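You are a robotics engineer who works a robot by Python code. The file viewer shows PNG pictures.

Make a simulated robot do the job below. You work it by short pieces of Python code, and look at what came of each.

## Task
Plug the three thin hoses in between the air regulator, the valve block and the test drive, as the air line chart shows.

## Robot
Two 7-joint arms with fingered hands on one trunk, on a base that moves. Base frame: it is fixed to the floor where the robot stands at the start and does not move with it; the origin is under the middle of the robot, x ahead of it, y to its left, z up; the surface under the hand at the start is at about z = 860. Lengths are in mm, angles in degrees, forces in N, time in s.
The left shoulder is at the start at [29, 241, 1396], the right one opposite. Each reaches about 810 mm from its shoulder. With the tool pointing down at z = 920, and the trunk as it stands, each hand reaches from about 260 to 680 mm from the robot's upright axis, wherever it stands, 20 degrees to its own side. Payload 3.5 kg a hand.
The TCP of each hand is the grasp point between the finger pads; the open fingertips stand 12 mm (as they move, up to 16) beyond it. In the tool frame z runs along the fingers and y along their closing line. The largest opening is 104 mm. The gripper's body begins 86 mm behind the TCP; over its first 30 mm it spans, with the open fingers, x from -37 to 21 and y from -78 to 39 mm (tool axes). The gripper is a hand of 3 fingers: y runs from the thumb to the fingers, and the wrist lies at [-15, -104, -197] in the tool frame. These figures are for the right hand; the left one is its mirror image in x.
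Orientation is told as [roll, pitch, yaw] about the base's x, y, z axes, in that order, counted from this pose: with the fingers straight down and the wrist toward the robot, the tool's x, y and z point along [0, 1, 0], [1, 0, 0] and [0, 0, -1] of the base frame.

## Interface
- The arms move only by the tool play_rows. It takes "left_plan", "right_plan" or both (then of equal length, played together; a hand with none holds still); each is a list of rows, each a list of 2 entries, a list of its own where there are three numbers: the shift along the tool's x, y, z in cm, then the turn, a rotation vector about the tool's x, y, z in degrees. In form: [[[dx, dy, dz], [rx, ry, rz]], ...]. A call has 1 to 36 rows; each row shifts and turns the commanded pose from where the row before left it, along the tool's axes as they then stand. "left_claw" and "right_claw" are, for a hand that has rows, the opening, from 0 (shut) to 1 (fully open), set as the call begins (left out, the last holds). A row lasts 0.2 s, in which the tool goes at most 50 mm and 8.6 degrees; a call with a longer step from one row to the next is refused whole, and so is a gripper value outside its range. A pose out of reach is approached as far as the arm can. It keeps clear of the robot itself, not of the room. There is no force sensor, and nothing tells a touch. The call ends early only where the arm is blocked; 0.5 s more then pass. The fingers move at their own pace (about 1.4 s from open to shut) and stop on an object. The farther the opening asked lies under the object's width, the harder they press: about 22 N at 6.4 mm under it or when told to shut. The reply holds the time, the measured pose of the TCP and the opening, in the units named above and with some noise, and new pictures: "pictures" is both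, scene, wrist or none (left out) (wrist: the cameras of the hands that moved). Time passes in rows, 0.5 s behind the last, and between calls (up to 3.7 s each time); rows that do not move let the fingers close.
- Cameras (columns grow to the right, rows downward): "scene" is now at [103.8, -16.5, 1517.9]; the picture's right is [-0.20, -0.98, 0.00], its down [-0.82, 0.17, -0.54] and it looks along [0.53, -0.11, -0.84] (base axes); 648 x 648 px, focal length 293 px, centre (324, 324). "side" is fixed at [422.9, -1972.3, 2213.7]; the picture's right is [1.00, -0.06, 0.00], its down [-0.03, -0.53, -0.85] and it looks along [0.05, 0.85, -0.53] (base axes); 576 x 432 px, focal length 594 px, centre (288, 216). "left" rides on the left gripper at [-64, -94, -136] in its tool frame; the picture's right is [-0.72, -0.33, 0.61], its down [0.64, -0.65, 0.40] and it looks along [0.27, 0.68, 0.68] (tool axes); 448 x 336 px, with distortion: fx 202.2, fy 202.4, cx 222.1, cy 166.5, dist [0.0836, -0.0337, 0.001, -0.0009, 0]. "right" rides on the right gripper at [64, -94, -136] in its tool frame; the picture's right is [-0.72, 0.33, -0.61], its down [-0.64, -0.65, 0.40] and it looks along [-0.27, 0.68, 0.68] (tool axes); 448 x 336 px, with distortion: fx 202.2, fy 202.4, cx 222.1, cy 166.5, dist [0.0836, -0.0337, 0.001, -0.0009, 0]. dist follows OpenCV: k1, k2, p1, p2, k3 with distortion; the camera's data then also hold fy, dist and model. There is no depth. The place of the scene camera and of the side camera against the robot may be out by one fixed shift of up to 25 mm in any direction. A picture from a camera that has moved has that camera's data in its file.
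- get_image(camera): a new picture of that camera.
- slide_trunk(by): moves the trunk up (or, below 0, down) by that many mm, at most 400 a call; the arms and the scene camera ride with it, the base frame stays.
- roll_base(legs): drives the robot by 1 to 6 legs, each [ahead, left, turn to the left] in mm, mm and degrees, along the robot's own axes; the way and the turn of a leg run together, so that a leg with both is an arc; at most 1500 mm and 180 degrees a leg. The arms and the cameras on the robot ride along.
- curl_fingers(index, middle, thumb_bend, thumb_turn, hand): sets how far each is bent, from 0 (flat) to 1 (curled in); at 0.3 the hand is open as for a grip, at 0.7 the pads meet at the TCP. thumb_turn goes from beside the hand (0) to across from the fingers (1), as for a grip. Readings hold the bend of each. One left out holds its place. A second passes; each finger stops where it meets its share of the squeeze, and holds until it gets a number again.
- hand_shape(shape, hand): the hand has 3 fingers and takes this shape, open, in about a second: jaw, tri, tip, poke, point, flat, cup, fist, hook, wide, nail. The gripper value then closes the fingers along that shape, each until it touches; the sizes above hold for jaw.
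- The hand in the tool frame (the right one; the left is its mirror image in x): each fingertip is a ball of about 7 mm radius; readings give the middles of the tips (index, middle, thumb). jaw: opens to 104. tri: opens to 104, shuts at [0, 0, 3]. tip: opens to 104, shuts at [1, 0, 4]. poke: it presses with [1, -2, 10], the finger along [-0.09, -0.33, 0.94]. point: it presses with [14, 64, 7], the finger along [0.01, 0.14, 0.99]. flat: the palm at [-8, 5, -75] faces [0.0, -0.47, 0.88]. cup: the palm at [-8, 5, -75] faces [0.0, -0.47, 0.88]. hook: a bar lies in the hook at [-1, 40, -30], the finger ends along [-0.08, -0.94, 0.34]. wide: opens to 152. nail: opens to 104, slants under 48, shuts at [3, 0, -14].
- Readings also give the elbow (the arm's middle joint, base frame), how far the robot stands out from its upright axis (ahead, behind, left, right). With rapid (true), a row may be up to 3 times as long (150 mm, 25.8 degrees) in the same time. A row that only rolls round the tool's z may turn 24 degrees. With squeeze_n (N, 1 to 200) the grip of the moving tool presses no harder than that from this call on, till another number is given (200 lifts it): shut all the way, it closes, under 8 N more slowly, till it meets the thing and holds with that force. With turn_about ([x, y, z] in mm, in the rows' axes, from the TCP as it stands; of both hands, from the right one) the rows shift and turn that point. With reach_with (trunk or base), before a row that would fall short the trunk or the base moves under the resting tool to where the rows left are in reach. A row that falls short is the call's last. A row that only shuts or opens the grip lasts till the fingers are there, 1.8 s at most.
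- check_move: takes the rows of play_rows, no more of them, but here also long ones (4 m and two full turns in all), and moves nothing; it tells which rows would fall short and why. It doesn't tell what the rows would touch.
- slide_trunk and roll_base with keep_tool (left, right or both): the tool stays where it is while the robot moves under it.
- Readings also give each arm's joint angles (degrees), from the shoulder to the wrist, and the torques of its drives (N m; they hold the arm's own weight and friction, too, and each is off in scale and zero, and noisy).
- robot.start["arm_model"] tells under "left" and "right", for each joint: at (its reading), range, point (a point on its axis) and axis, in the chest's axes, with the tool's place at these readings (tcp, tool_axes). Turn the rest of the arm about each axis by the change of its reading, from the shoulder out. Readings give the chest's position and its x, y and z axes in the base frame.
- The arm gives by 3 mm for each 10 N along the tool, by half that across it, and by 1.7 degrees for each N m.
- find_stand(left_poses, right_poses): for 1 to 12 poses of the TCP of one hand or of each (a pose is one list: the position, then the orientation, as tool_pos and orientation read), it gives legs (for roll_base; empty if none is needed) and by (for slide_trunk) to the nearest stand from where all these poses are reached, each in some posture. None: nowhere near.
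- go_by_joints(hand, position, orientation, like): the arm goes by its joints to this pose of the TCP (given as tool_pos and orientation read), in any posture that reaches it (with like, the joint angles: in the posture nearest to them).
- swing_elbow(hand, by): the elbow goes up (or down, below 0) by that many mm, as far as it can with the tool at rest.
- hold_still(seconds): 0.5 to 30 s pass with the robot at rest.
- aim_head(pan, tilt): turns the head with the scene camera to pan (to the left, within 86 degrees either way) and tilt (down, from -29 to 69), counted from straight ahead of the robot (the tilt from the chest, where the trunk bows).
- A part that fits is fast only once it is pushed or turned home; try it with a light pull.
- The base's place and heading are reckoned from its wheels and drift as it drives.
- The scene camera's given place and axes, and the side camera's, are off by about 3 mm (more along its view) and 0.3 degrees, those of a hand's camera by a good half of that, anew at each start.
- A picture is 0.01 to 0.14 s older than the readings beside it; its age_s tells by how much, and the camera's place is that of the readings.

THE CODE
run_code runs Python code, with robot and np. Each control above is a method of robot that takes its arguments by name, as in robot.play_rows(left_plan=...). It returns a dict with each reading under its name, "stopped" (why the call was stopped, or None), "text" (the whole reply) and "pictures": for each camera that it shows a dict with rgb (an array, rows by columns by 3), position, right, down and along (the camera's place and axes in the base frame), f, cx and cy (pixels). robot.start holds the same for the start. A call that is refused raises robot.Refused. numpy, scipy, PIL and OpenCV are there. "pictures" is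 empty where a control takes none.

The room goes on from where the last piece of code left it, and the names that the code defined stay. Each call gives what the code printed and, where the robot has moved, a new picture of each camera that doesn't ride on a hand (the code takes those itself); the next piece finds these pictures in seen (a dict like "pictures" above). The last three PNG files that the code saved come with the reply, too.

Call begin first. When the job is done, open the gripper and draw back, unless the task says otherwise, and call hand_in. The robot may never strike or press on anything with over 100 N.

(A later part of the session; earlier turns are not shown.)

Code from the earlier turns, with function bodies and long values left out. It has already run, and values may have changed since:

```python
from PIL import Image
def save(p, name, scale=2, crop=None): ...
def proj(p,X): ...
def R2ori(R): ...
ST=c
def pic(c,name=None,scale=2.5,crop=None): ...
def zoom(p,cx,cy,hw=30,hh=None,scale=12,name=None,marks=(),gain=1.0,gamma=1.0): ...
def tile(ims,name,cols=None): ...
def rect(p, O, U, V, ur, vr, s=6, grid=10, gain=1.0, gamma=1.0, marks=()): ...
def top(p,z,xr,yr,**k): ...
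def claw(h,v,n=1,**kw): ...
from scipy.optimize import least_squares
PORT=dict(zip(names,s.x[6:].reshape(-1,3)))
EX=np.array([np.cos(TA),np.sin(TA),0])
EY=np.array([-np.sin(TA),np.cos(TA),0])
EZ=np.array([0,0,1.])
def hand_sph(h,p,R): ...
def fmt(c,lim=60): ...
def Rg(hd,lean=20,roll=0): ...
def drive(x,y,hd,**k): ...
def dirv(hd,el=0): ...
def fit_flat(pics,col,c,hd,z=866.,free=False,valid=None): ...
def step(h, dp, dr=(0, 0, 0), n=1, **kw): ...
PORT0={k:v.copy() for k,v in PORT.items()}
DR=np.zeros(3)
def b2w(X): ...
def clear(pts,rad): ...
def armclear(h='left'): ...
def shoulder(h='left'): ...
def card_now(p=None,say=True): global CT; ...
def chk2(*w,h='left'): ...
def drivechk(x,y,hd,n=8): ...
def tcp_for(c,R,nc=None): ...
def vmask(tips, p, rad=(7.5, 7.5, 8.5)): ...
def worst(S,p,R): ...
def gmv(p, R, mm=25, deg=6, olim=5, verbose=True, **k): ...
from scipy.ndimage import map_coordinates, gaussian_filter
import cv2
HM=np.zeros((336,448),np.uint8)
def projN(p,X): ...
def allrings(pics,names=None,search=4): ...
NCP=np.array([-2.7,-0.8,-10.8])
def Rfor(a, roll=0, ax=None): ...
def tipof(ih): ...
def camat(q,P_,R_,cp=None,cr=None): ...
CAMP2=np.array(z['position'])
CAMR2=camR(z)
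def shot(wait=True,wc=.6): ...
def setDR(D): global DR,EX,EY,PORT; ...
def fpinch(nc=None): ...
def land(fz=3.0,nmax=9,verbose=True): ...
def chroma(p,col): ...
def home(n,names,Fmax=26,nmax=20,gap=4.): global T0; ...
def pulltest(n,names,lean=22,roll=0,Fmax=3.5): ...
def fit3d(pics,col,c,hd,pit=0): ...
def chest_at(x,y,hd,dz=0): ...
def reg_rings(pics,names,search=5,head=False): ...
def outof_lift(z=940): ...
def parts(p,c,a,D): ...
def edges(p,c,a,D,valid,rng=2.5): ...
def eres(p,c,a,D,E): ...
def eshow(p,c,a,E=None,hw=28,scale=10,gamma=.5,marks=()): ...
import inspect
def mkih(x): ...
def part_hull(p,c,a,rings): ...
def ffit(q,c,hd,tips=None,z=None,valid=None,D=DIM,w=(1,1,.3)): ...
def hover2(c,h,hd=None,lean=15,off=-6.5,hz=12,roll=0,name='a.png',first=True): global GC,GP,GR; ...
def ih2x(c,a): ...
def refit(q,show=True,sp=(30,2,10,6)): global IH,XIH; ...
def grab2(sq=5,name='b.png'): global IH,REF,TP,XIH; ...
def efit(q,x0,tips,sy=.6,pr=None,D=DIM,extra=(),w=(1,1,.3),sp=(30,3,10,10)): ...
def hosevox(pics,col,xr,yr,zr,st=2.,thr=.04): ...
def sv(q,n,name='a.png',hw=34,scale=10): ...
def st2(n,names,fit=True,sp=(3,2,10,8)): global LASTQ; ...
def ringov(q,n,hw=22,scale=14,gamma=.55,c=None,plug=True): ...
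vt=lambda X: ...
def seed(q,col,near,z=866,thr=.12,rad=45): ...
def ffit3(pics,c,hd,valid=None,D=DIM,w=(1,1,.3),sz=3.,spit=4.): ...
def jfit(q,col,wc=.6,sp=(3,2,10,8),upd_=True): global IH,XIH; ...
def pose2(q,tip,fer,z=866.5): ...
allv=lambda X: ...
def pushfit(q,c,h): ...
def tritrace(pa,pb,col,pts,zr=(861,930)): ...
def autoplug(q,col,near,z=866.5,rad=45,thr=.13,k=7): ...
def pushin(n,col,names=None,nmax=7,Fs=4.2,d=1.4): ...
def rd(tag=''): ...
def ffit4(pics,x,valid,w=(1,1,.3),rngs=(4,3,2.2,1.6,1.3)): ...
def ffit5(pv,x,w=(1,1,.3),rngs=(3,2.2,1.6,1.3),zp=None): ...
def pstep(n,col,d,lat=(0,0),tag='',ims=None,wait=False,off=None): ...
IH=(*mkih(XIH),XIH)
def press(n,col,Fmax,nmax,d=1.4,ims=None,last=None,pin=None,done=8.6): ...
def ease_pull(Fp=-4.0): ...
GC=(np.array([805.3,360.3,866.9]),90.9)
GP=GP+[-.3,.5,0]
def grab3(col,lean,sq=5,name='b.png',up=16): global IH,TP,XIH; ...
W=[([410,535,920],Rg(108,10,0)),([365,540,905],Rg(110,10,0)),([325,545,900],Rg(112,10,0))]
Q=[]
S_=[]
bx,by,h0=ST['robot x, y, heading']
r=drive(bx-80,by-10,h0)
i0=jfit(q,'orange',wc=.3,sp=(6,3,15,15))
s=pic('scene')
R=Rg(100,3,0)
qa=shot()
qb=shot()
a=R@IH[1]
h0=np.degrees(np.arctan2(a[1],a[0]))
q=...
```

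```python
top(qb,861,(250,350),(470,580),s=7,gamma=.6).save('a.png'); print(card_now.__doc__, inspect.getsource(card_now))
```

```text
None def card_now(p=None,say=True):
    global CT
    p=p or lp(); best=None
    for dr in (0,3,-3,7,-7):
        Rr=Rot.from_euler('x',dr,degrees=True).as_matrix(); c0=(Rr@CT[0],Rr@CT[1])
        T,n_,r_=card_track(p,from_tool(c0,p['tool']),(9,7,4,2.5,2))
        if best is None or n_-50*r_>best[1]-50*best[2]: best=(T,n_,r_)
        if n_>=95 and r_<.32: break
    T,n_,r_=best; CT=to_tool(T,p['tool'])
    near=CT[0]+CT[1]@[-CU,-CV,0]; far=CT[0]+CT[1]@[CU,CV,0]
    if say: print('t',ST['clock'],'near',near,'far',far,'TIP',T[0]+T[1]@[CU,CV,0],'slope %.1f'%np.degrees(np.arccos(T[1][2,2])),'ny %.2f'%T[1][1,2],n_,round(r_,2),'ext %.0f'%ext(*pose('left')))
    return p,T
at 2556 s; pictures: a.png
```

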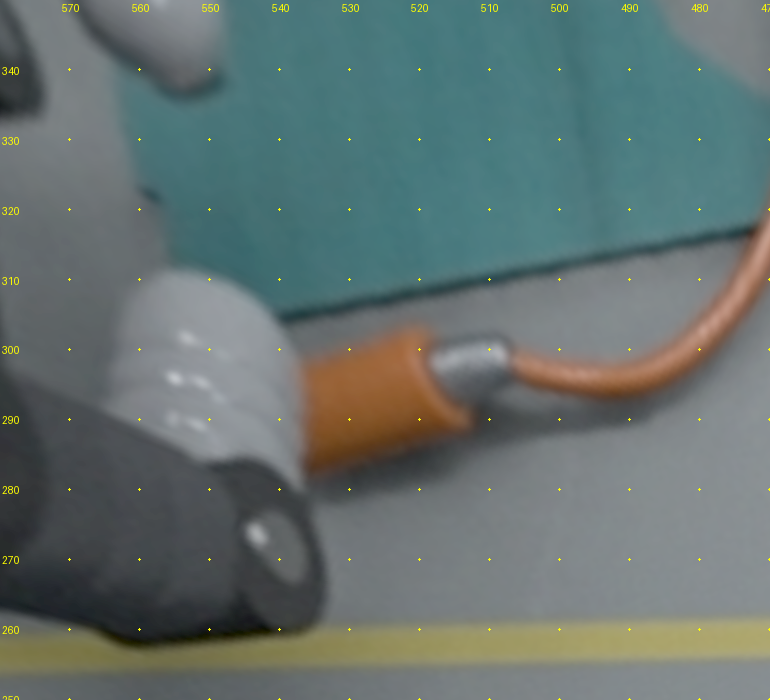

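```python
hover2(np.array([290.0,523.6,867.0]),108.6,hd=109,lean=17,off=-7.2,first=False)
GP=GP+1.2*dirv(199)
ok=land(fz=3.5,nmax=10); print(ok)
if ok: grab3('orange',16)
```

```text
plug [291.73 521.59 867.  ] 115.5 pinch->goal [  2.88  -2.34 -12.6 ] cmd-P [ 0.34 -0.65 -0.6 ]
   dz 0.5 pinch [294.14 515.09 867.73] F [ 0.39 -0.14 -1.92]
   dz -0.5 pinch [294.18 515.1  867.67] F [ 0.4  -0.25 -2.64]
   dz -1.5 pinch [295.02 514.88 866.68] F [ 0.46 -0.77 -4.57]
True
closed w 9.9 [-3.2, 10.3, -13.7] [-3.2, -12.8, -15.5]
  in hand [  6.18  -1.34 -11.31  -3.93  18.36] y0 -1.3
  in hand [  8.49  -1.33 -11.39   0.46  22.61] y0 -1.3
lifted w 8.5
at 2564 s; pictures: scene, side, a.png, b.png
```

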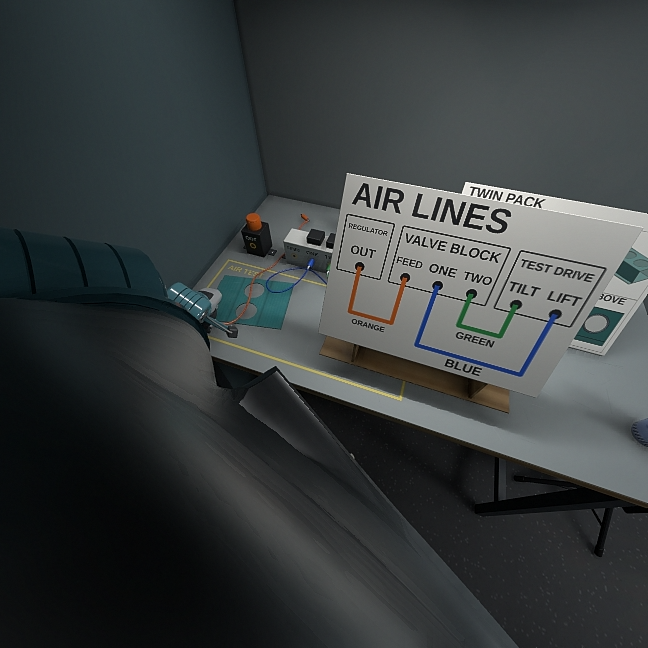

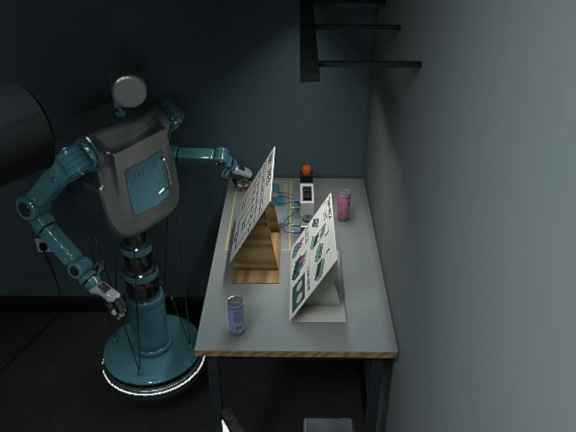

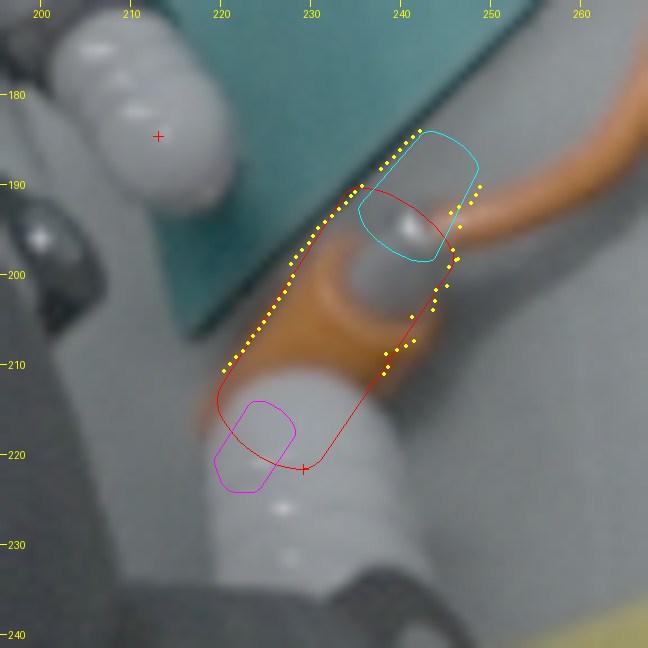

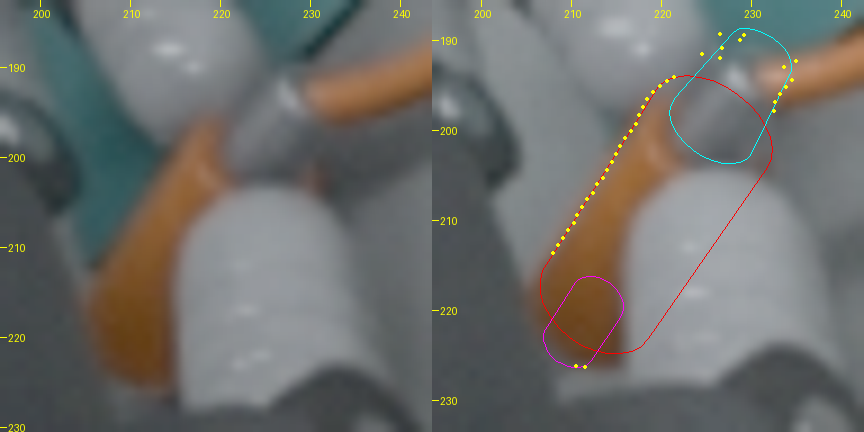

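```python
q=shot(); ims=[]
for x0 in ([11,-1.3,-11.4,0,18],[10,-1.3,-11,-3,16]):
    XIH=np.array(x0,float); jfit(q,'orange',wc=.6,sp=(6,3,15,15)); ims.append(jfit(q,'orange',wc=.6,sp=(6,3,15,15)))
print(q['tips'],ST['left_gripper_width']); tile(ims,'a.png')
```

```text
in hand [ 10.95  -1.3  -11.37   2.44  24.06] y0 -1.3
  in hand [ 11.07  -1.31 -11.35   3.77  25.04] y0 -1.3
  in hand [ 10.37  -1.31 -11.34   2.41  23.93] y0 -1.3
  in hand [ 10.9   -1.32 -11.37   3.51  24.88] y0 -1.3
[[-3.2, 9.5, -14.1], [9.5, -4.8, -53.3], [-3.5, -13.7, -15.3]] 8.5
at 2564 s; pictures: scene, side, a.png
```

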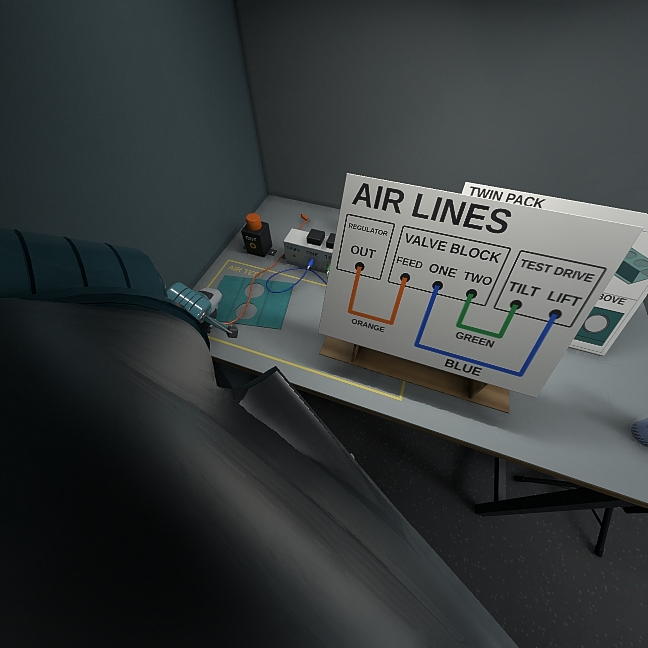

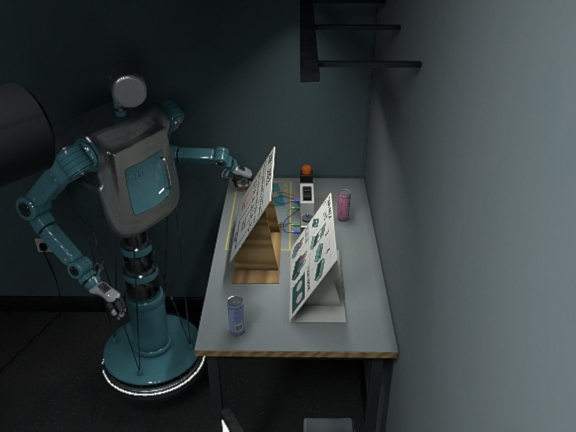

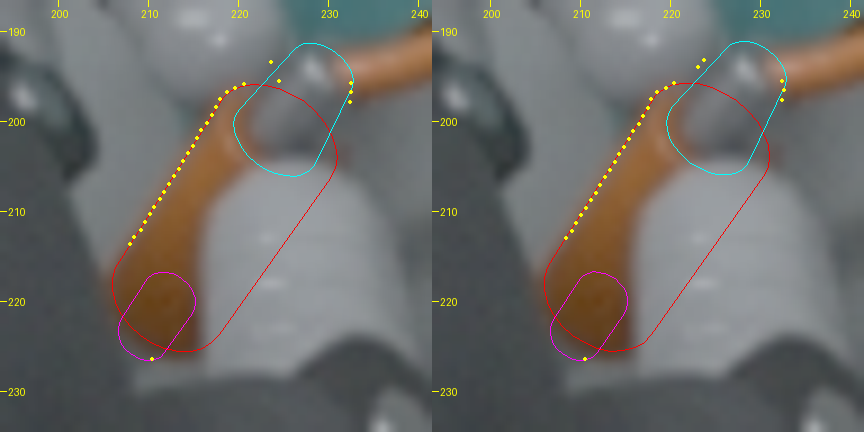

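```python
R=Rg(106,20,0); gmv(tcp_for([279,520,876],R,IH[0]),R,mm=8,verbose=False); gmv(tcp_for([279,520,866.8],R,IH[0]),R,mm=4,verbose=False)
claw('left',0.22,squeeze_n=5); qa=shot(); step('left',[0,0,14],n=3); qb=shot()
a=R@IH[1]; h0=np.degrees(np.arctan2(a[1],a[0])); res=[]
for q in (qa,qb): res.append(fit_flat([q],'orange',np.array([279,520,867.]),h0,z=867.,valid=vmask(q['tips'],q))); print(res[-1]); print('  ',ffit(q,*res[-1])[:2])
tile([eshow(q,r_[0],dirv(r_[1]),hw=30,scale=8) for q,r_ in zip((qa,qb),res)],'a.png')
```

```text
(array([277.31, 522.28, 867.  ]), np.float64(116.41809357248489))
   (array([276.73, 522.44, 867.  ]), np.float64(119.2934489709237))
(array([276.87, 522.4 , 867.  ]), np.float64(111.55405975182661))
   (array([277.56, 522.12, 867.  ]), np.float64(108.97525937458717))
at 2570 s; pictures: scene, side, a.png
```

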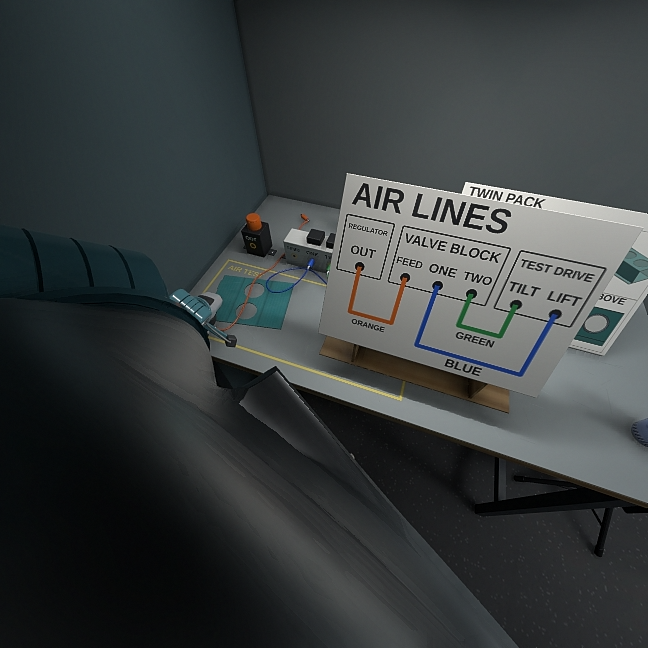

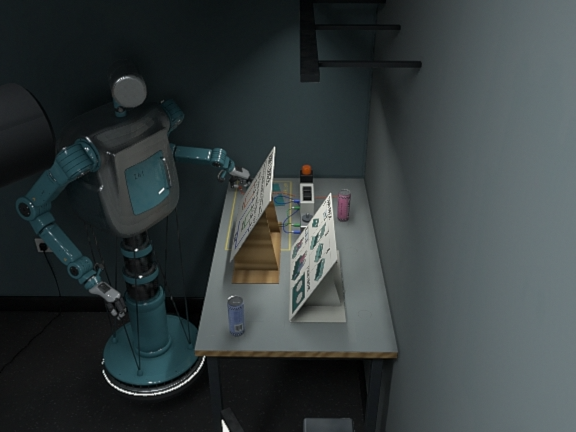

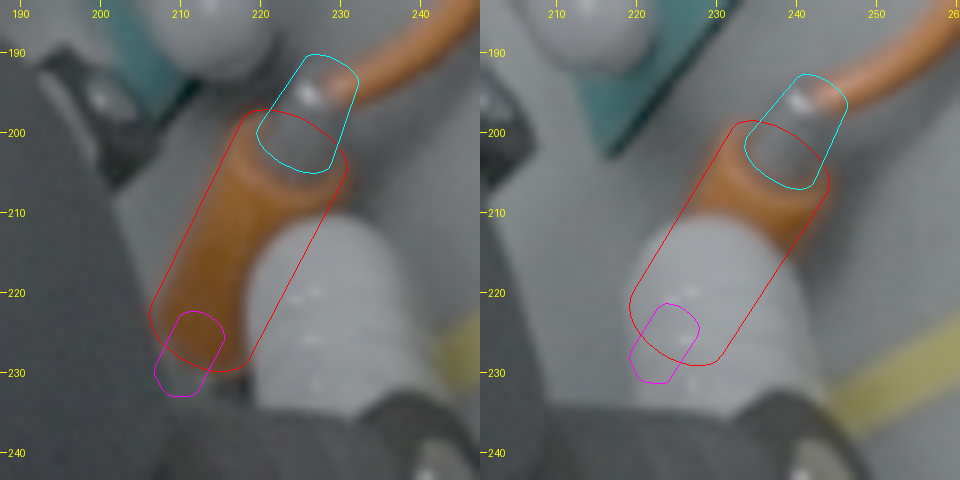

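```python
def aim(c,h,hd,lean,off=-6.5,hz=12):
    global GP,GR,GC
    R=Rg(hd,lean,0); g=np.array(c,float)+off*dirv(h); gmv(tcp_for(g+[0,0,hz],R,NCP),R,mm=8,verbose=False)
    GP=tcp_for(g,R,NCP); GR=R; GC=(np.array(c,float),h); q=shot(); P_,R_=q['tool']; print('cmd-P',q['cmd']-P_)
    eshow(q,GC[0],dirv(h),hw=30,scale=8,marks=[proj(q,P_+R_@np.array(t)) for t in q['tips']]).save('a.png'); return q
q=aim([277.1,522.4,867.],116,115,16)
ok=land(fz=3.5,nmax=10); print(ok)
if ok: grab3('orange',15)
```

```text
cmd-P [-0.2  -0.93 -0.8 ]
   dz 0.5 pinch [279.01 517.77 869.07] F [ 0.34 -0.04 -0.14]
   dz -0.5 pinch [279.94 517.63 868.15] F [ 0.56  0.09 -0.44]
   dz -1.5 pinch [279.41 517.84 867.12] F [ 0.58  0.01 -0.37]
   dz -2.5 pinch [278.96 517.92 865.84] F [ 0.39 -0.1  -0.31]
   dz -3.5 pinch [279.45 517.7  865.3 ] F [ 0.16 -0.16 -2.69]
   dz -4.5 pinch [279.98 518.05 864.67] F [ 0.59 -0.85 -4.67]
True
closed w 9.3 [-3.8, 9.6, -13.4] [-2.2, -13.7, -14.7]
  in hand [  6.09  -1.16 -13.84  -2.09  18.57] y0 -1.1
  in hand [  6.02  -1.19 -13.91  -2.25  18.72] y0 -1.1
lifted w 8.6
at 2579 s; pictures: scene, side, a.png, b.png
```

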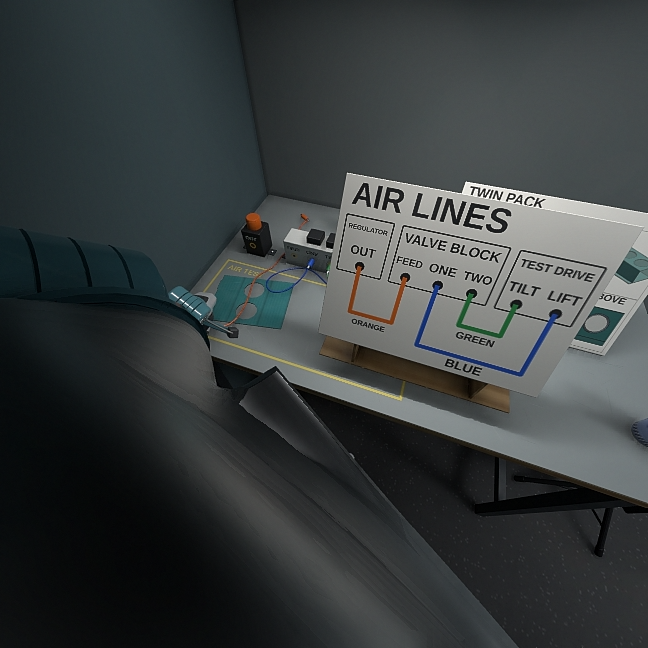

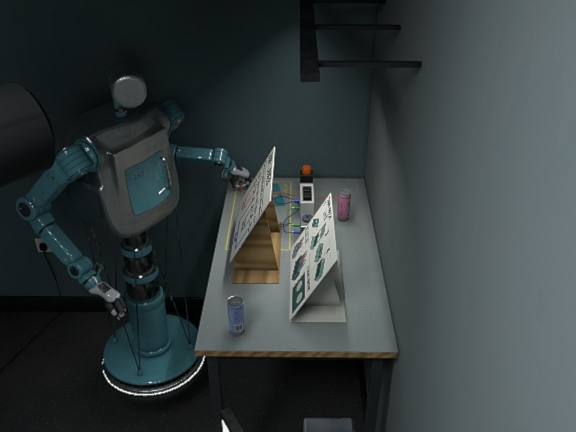

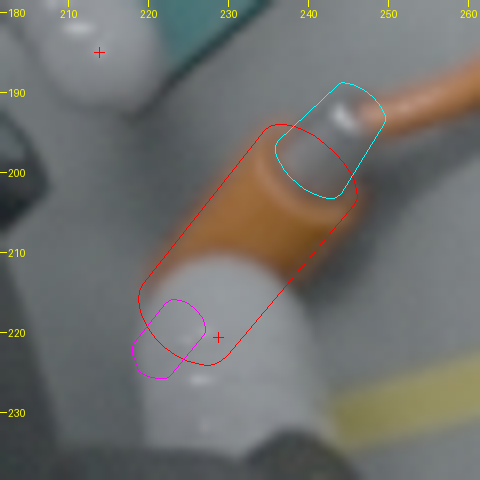

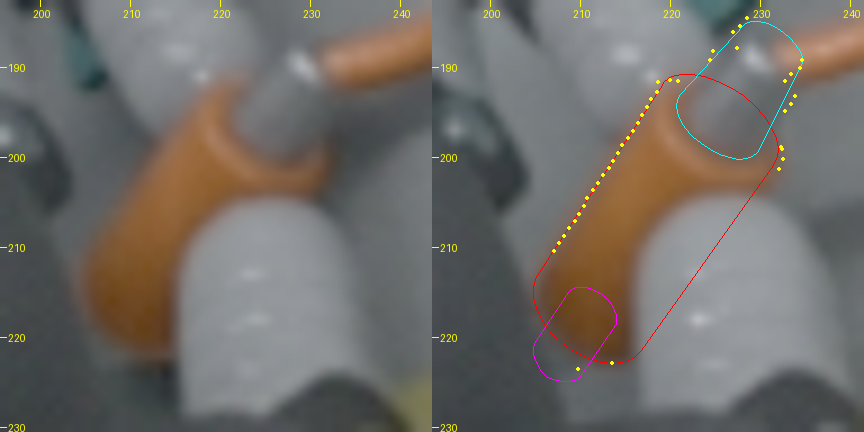

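```python
R=Rg(95,17,0); gmv(tcp_for([330,530,905],R,NCP),R,mm=14,verbose=False)
R=Rg(70,18,-10); gmv(tcp_for([395,530,925],R,NCP),R,mm=14,verbose=False); qa=shot(wait=False); sa=pic('scene')
r=drive(-42,85,-27,keep_tool='left'); print(r['stopped'], fmt(armclear(),90))
W=[([430,525,935],Rg(40,18,-20)),([465,525,940],Rg(0,18,-26))]
for w,R in W: print(w,np.round(worst(shoulder(),tcp_for(w,R,NCP),R)),fmt(clear(*hand_sph('left',tcp_for(w,R,NCP),R)),60))
R=Rg(0,19,-26); p=tcp_for(PORT['OUT']-18*EX,R,NCP); print(np.round(worst(shoulder(),p,R)),fmt(clear(*hand_sph('left',p,R)),60))
print(chk2(*[(tcp_for(w,R,NCP),R) for w,R in W],(p,R)))
q=shot(); tile([Image.fromarray(q_['rgb']).resize((672,504)) for q_ in (qa,q)]+[zoom(sa,275,255,56,scale=5,gamma=.7),zoom(pic('scene'),270,265,56,scale=5,gamma=.7)],'a.png',2)
```

```text
left [395.3, 536.3, 915.7] [17.9, 10.2, -19.6] w 8.7 q [-48.6, 37.3, 44.1, 110.3, 44.2, -54.3, -14.3] elb [42.1, 536.6, 1168.2]
right [-34.9, -230.5, 733.8] [0.2, -9.9, -26.4] w 20.8 q [-48.0, 9.6, 0.9, 98.6, -4.9, -1.0, 14.4] elb [-330.5, -98.2, 1117.6]
 base [-45.6, 84.3, -26.8] chest [-28.3, 76.3, 1329.4] [0.8917, -0.4499, -0.0498] out [250.0, 244.0, 621.0, 342.0] t 2586.8
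None {'lwall': 46}
[430, 525, 935] [  1. 414.] {}
[465, 525, 940] [ 10. 452.] {'lwall': 60}
[ 53. 531.] {'valve': 36, 'reg': 11, 'lwall': 46, 'table': 28}
OK
at 2587 s; pictures: scene, side, a.png
```

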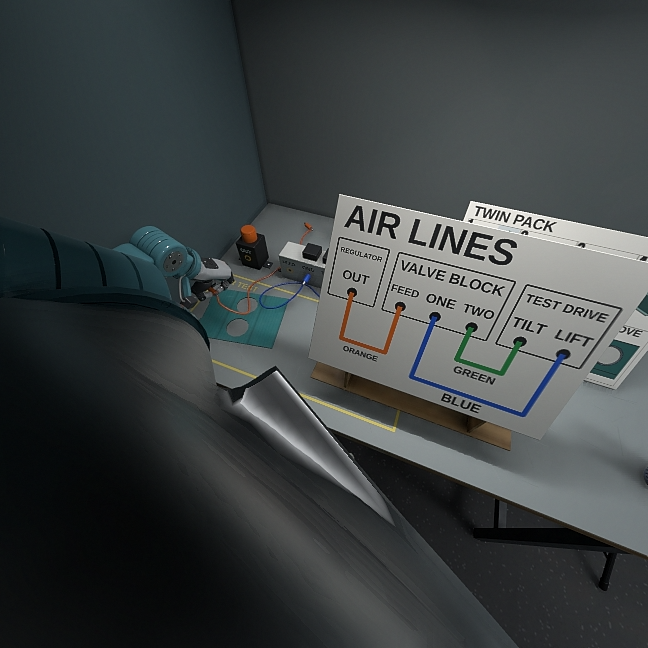

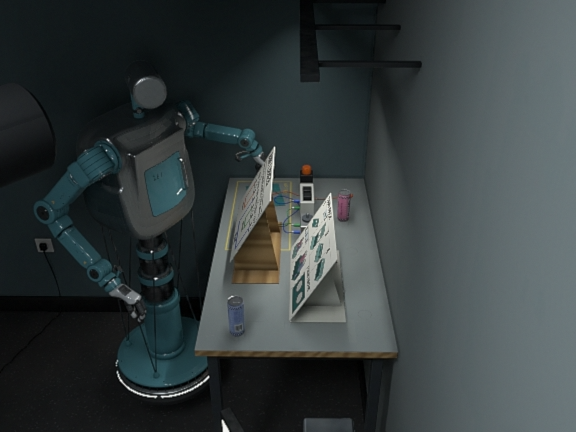

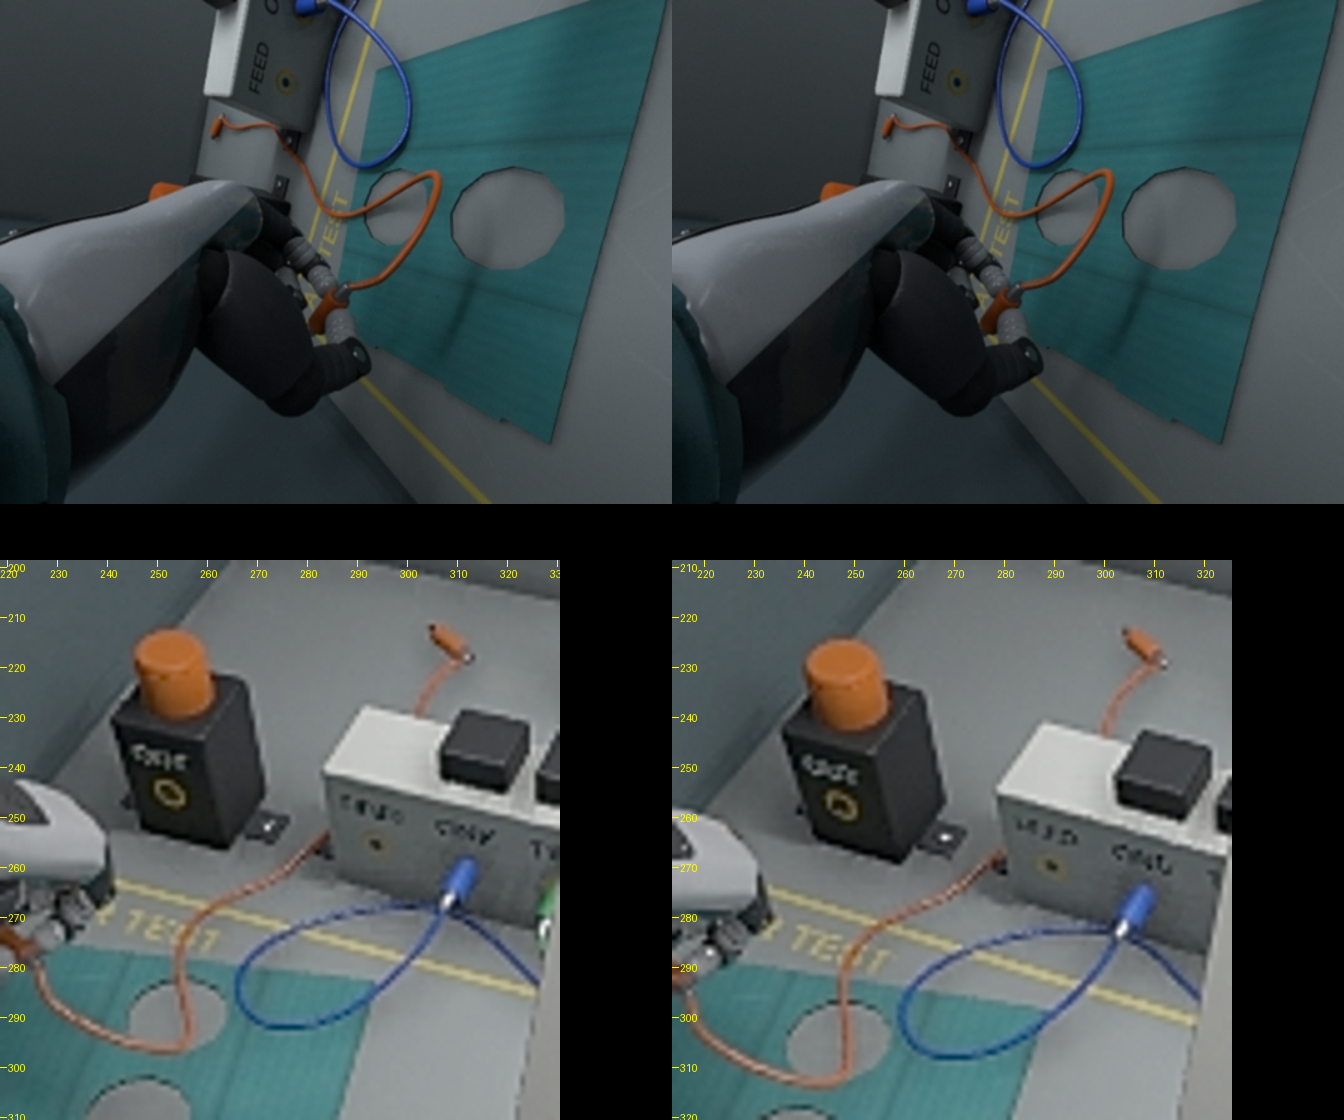

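```python
W=[([420,530,950],Rg(40,18,-20)),([455,535,960],Rg(15,18,-24)),([490,536,965],Rg(0,18,-26))]
Q=[]
for w,R in W:
    gmv(tcp_for(w,R,NCP),R,mm=14,verbose=False); Q.append(shot())
print(ST['left_joint angles'],ST['left_elbow'],fmt(armclear(),60))
O=allrings(Q,['OUT','FEED'],8); print([(i,n,(uv-proj(p,PORT[n])).round(1),round(float(s_),2)) for i,n,p,uv,s_ in O], [np.round(proj(q,PORT['OUT'])) for q in Q])
i1=jfit(Q[-1],'orange',wc=.3,sp=(6,3,10,10))
tile([Image.fromarray(q_['rgb']).resize((672,504)) for q_ in Q]+[zoom(pic('scene'),270,265,56,scale=4,gamma=.7)],'a.png',2)
```

```text
[-24.1, 55.5, 36.9, 84.7, 70.9, -77.1, -98.6] [171.8, 534.1, 1180.8] {'lwall': 44}
[] [array([172., 203.]), array([200., 229.]), array([225., 228.])]
  in hand [  6.54  -1.17 -13.97   3.17  17.71] y0 -1.1
at 2600 s; pictures: scene, side, a.png
```

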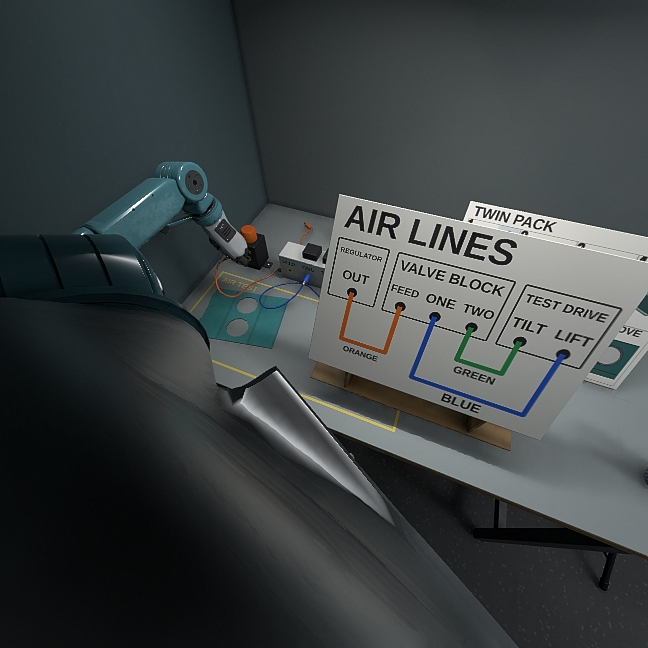

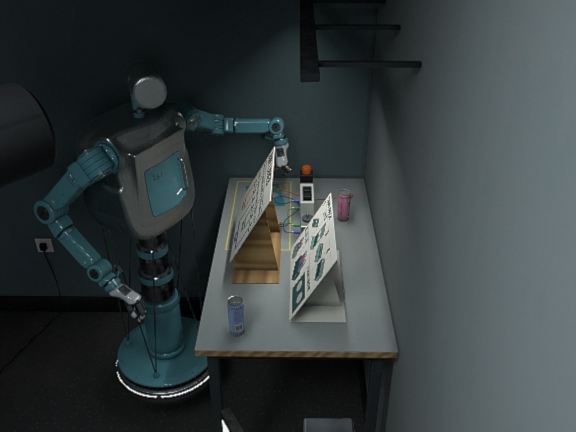

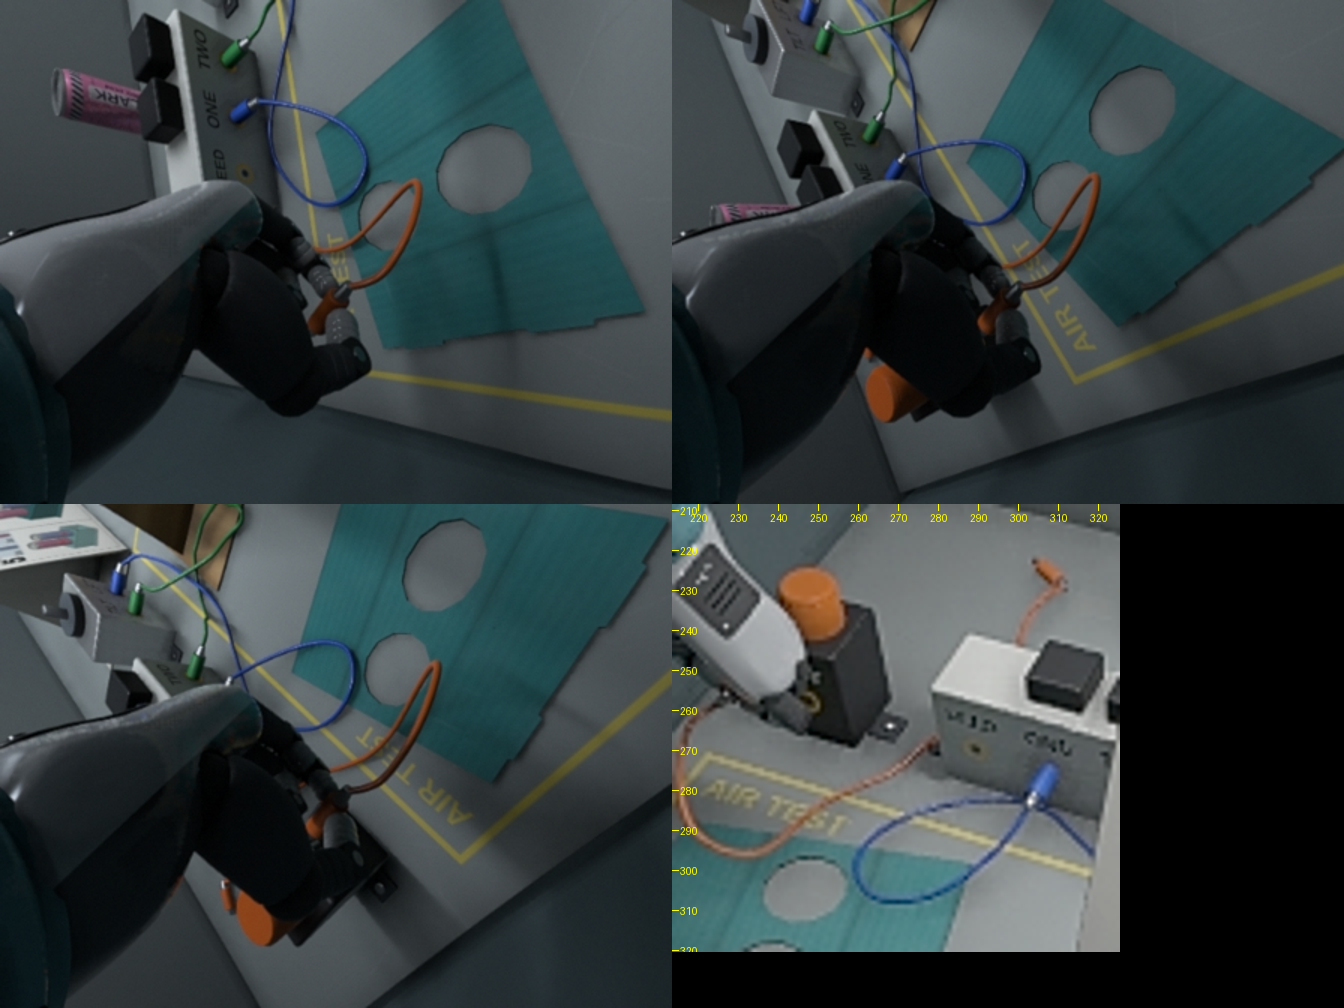

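```python
DT=cv2.distanceTransform((HM==0).astype(np.uint8),cv2.DIST_L2,3)
def ringview(n,w,R):
    p=tcp_for(w,R,NCP); fq=camat(Q[-1],p,R,CAMP2,CAMR2); uv=np.array(proj(fq,PORT[n])); d=PORT[n]-fq['position']; dist=np.linalg.norm(d)
    if not(20<uv[0]<428 and 20<uv[1]<316): return None
    m=DT[int(uv[1]),int(uv[0])]-12*202/dist; cl=clear(*hand_sph('left',p,R))
    return uv.round(),round(float(m),1),round(float(d@EX/dist),2),(-d/dist).round(2),round(dist),round(min(cl.values()))
for w,hd,lean,roll in [([515,490,940],0,18,-26),([515,485,915],0,18,-20),([505,480,905],0,18,-10),([520,500,975],0,18,-26),([500,470,950],0,25,-26),([490,470,930],20,20,-26),([480,460,920],0,20,-5),([510,490,930],20,18,-10),([480,450,910],25,20,-20)]:
    print(w,hd,lean,roll,ringview('OUT',w,Rg(hd,lean,roll)))
```

```text
[515, 490, 940] 0 18 -26 (array([256., 259.]), -10.9, 0.65, array([-0.65, -0.03,  0.76]), 223, 33)
[515, 485, 915] 0 18 -20 (array([245., 283.]), -0.2, 0.72, array([-0.72,  0.01,  0.7 ]), 201, 33)
[505, 480, 905] 0 18 -10 (array([227., 309.]), 17.2, 0.79, array([-0.79,  0.09,  0.61]), 195, 43)
[520, 500, 975] 0 18 -26 (array([266., 234.]), 1.7, 0.56, array([-0.56,  0.01,  0.83]), 248, 44)
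[500, 470, 950] 0 25 -26 (array([276., 274.]), 13.6, 0.71, array([-0.71, -0.09,  0.7 ]), 241, 52)
[490, 470, 930] 20 20 -26 (array([225., 278.]), -8.8, 0.73, array([-0.73, -0.25,  0.63]), 247, 43)
[480, 460, 920] 0 20 -5 None
[510, 490, 930] 20 18 -10 (array([227., 267.]), -10.9, 0.76, array([-0.76, -0.05,  0.65]), 222, 25)
[480, 450, 910] 25 20 -20 (array([205., 310.]), 18.0, 0.78, array([-0.79, -0.32,  0.53]), 250, 43)
at 2600 s; pictures: none, as the robot has not moved
```

```python
V=[]
for w,hd,lean,roll in [([518,492,982],0,18,-26),([502,475,955],0,24,-24),([507,480,925],0,18,-12)]:
    R=Rg(hd,lean,roll); print(ringview('OUT',w,R)); gmv(tcp_for(w,R,NCP),R,mm=12,verbose=False); V.append(shot())
O=allrings(V,['OUT'],9); print([(i,n,(uv-proj(p,PORT[n])).round(1),round(float(s_),2)) for i,n,p,uv,s_ in O])
tile([ringov(q,'OUT',hw=24,scale=8,plug=False) for q in V]+[Image.fromarray(V[-1]['rgb']).resize((512,384))],'a.png',2)
```

```text
(array([272., 238.]), 6.6, 0.55, array([-0.55, -0.02,  0.83]), 255, 49)
(array([274., 269.]), 10.0, 0.69, array([-0.69, -0.06,  0.72]), 241, 52)
(array([247., 296.]), 13.2, 0.73, array([-0.73,  0.06,  0.68]), 208, 41)
[(0, 'OUT', array([-5.8,  6.6]), 0.61), (1, 'OUT', array([ 5.4, -2.8]), 0.67), (2, 'OUT', array([ 3.2, -0.7]), 0.68)]
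at 2605 s; pictures: scene, side, a.png
```

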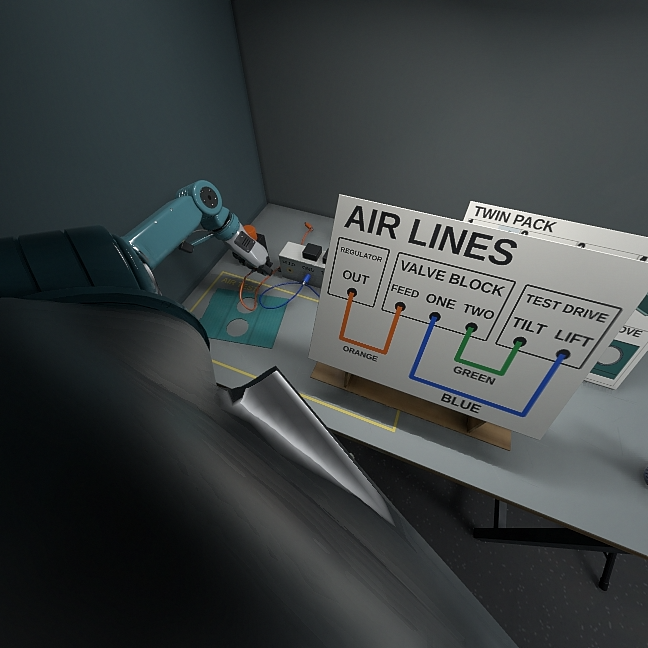

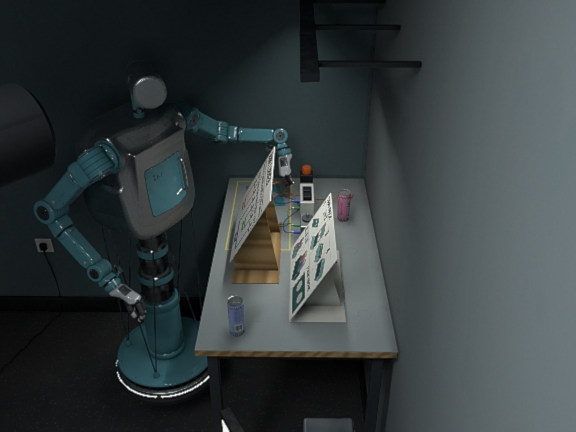

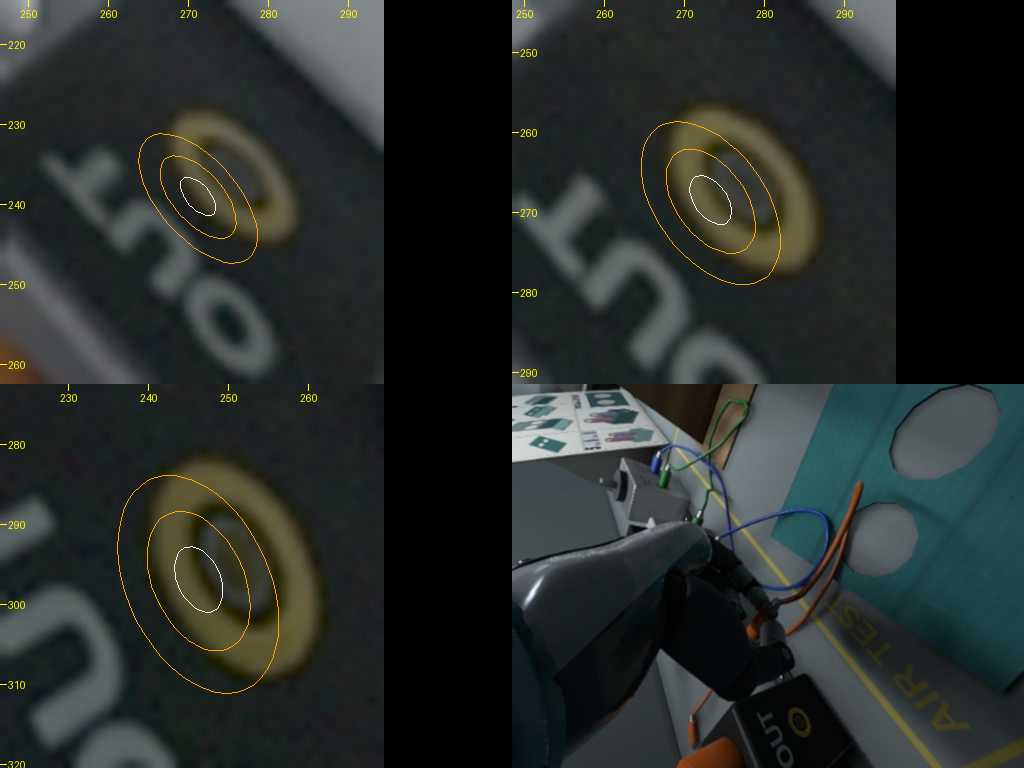

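```python
def yring(p,X0,search=8):
    A=p['rgb'].astype(float); Y=np.clip((A[...,0]+A[...,1])/2-A[...,2],0,None); Y=Y/np.percentile(Y[max(int(proj(p,X0)[1])-20,0):int(proj(p,X0)[1])+20,int(proj(p,X0)[0])-20:int(proj(p,X0)[0])+20],97)
    th=np.linspace(0,2*np.pi,48,endpoint=False); Cc=np.c_[np.cos(th),np.sin(th)]; U=[projN(p,X0+r*(Cc[:,:1]*EY+Cc[:,1:]*EZ)) for r in (4.5,7.2,8.2,9.2,12)]
    sc=lambda d:np.dot([-.5,1/3,1/3,1/3,-.5],[map_coordinates(Y,[(u+d)[:,1],(u+d)[:,0]],order=1,mode='nearest').mean() for u in U])
    g=np.arange(-search,search+.1,.5); b=max((sc(np.array([a,b])),a,b) for a in g for b in g); g=np.arange(-.5,.51,.1); b=max((sc(np.array([b[1]+u,b[2]+v])),b[1]+u,b[2]+v) for u in g for v in g)
    return np.array(b[1:]),b[0]
obs=[]
for q in V:
    d,s_=yring(q,PORT['OUT']); print(d,round(s_,2)); obs.append((q,np.array(proj(q,PORT['OUT']))+d))
for wz in (0.01,10):
    s=least_squares(lambda d:np.r_[np.concatenate([np.array(proj(q,PORT['OUT']+d))-uv for q,uv in obs]),d[2]*wz],np.zeros(3)); print('shift',s.x,s.fun)
for q in (qa,Q[0]):
    try: print('FEED',yring(q,PORT['FEED']))
    except Exception as ex: print(ex)
```

```text
[ 4.4 -2.8] 0.68
[ 4.1 -1.7] 0.75
[ 4.7 -2. ] 0.78
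shift [-8.13  1.15  2.16] [ 0.05  0.22  0.16 -0.21 -0.17 -0.02  0.02]
shift [-6.24  1.15  0.  ] [-0.27  0.43  0.09 -0.41  0.19  0.02  0.02]
FEED (array([ 0.5, -0.4]), np.float64(0.9081112753883659))
FEED (array([1.4, 0.7]), np.float64(0.795853851733237))
at 2605 s; pictures: none, as the robot has not moved
```

```python
OUTP=PORT['OUT']+[-6.3,1.15,0]; PORT0['OUT']=b2w(OUTP); setDR(DR); print(PORT['OUT'])
tile([top(q,860,(530,600),(490,590),s=5,gamma=.5) for q in V[:2]]+[rect(q,PORT['OUT'],-EY,EZ,(-45,45),(-50,60),s=4,gamma=.5) for q in V[1:]],'a.png',2)
```

```text
[554.68 538.93 900.  ]
at 2605 s; pictures: a.png
```

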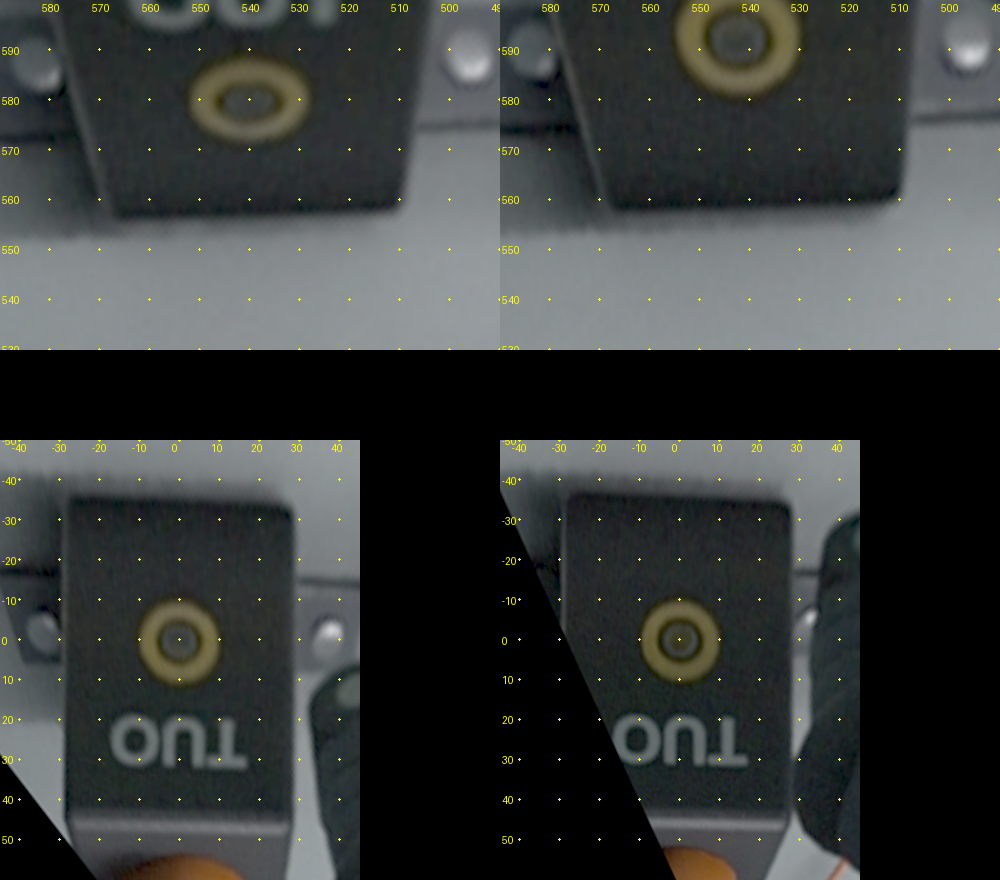

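```python
rect(qa,PORT['FEED'],-EY,EZ,(-45,45),(-50,60),s=4,gamma=.5).save('c.png')
EX=dirv(1.5); EY=dirv(91.5); PORT['OUT']=PORT['OUT']+[0.4,0,0]; OFF=np.zeros(3); N_='OUT'
ims=[jfit(q,'orange',wc=.3,sp=(6,3,10,10)) for q in V]
R=Rfor(IH[1],-25); print(R2ori(R))
gmv(tcp_for([505,520,935],R,NCP),R,mm=12,verbose=False)
gmv(tcp_for(PORT['OUT']-12*EX+[0,0,12],R,tipof(IH)),R,mm=10,verbose=False); qa2=shot(); ims.append(jfit(qa2,'orange',wc=.3,sp=(6,3,10,10)))
R=Rfor(IH[1],-25); gmv(tcp_for(PORT['OUT']-10*EX,R,tipof(IH)),R,mm=7); q=shot(); ims.append(jfit(q,'orange',wc=.3,sp=(6,3,10,10)))
tile(ims,'a.png',3); save(q,'b.png',2)
```

```text
in hand [  6.46  -1.07 -12.94  -0.53  18.55] y0 -1.0
  in hand [  6.18  -1.08 -13.31  -2.59  15.92] y0 -1.0
  in hand [  6.69  -1.05 -12.78   0.48  20.26] y0 -1.0
[ 20.47  25.   -88.  ]
  in hand [  6.24  -1.49 -14.51  -1.52  14.72] y0 -1.4
at [522.5, 543.8, 885.4] [13.9, 25.1, -90.4] q [-3.6, 56.2, 16.1, 61.8, 70.9, -71.7, -106.7] elb [222.5, 506.0, 1166.9] arm {'lwall': 48} hand path {'reg': 26, 'table': 26} t 2609.2
  in hand [  6.39  -1.46 -13.99  -1.36  16.09] y0 -1.4
at 2610 s; pictures: scene, side, c.png, a.png, b.png
```

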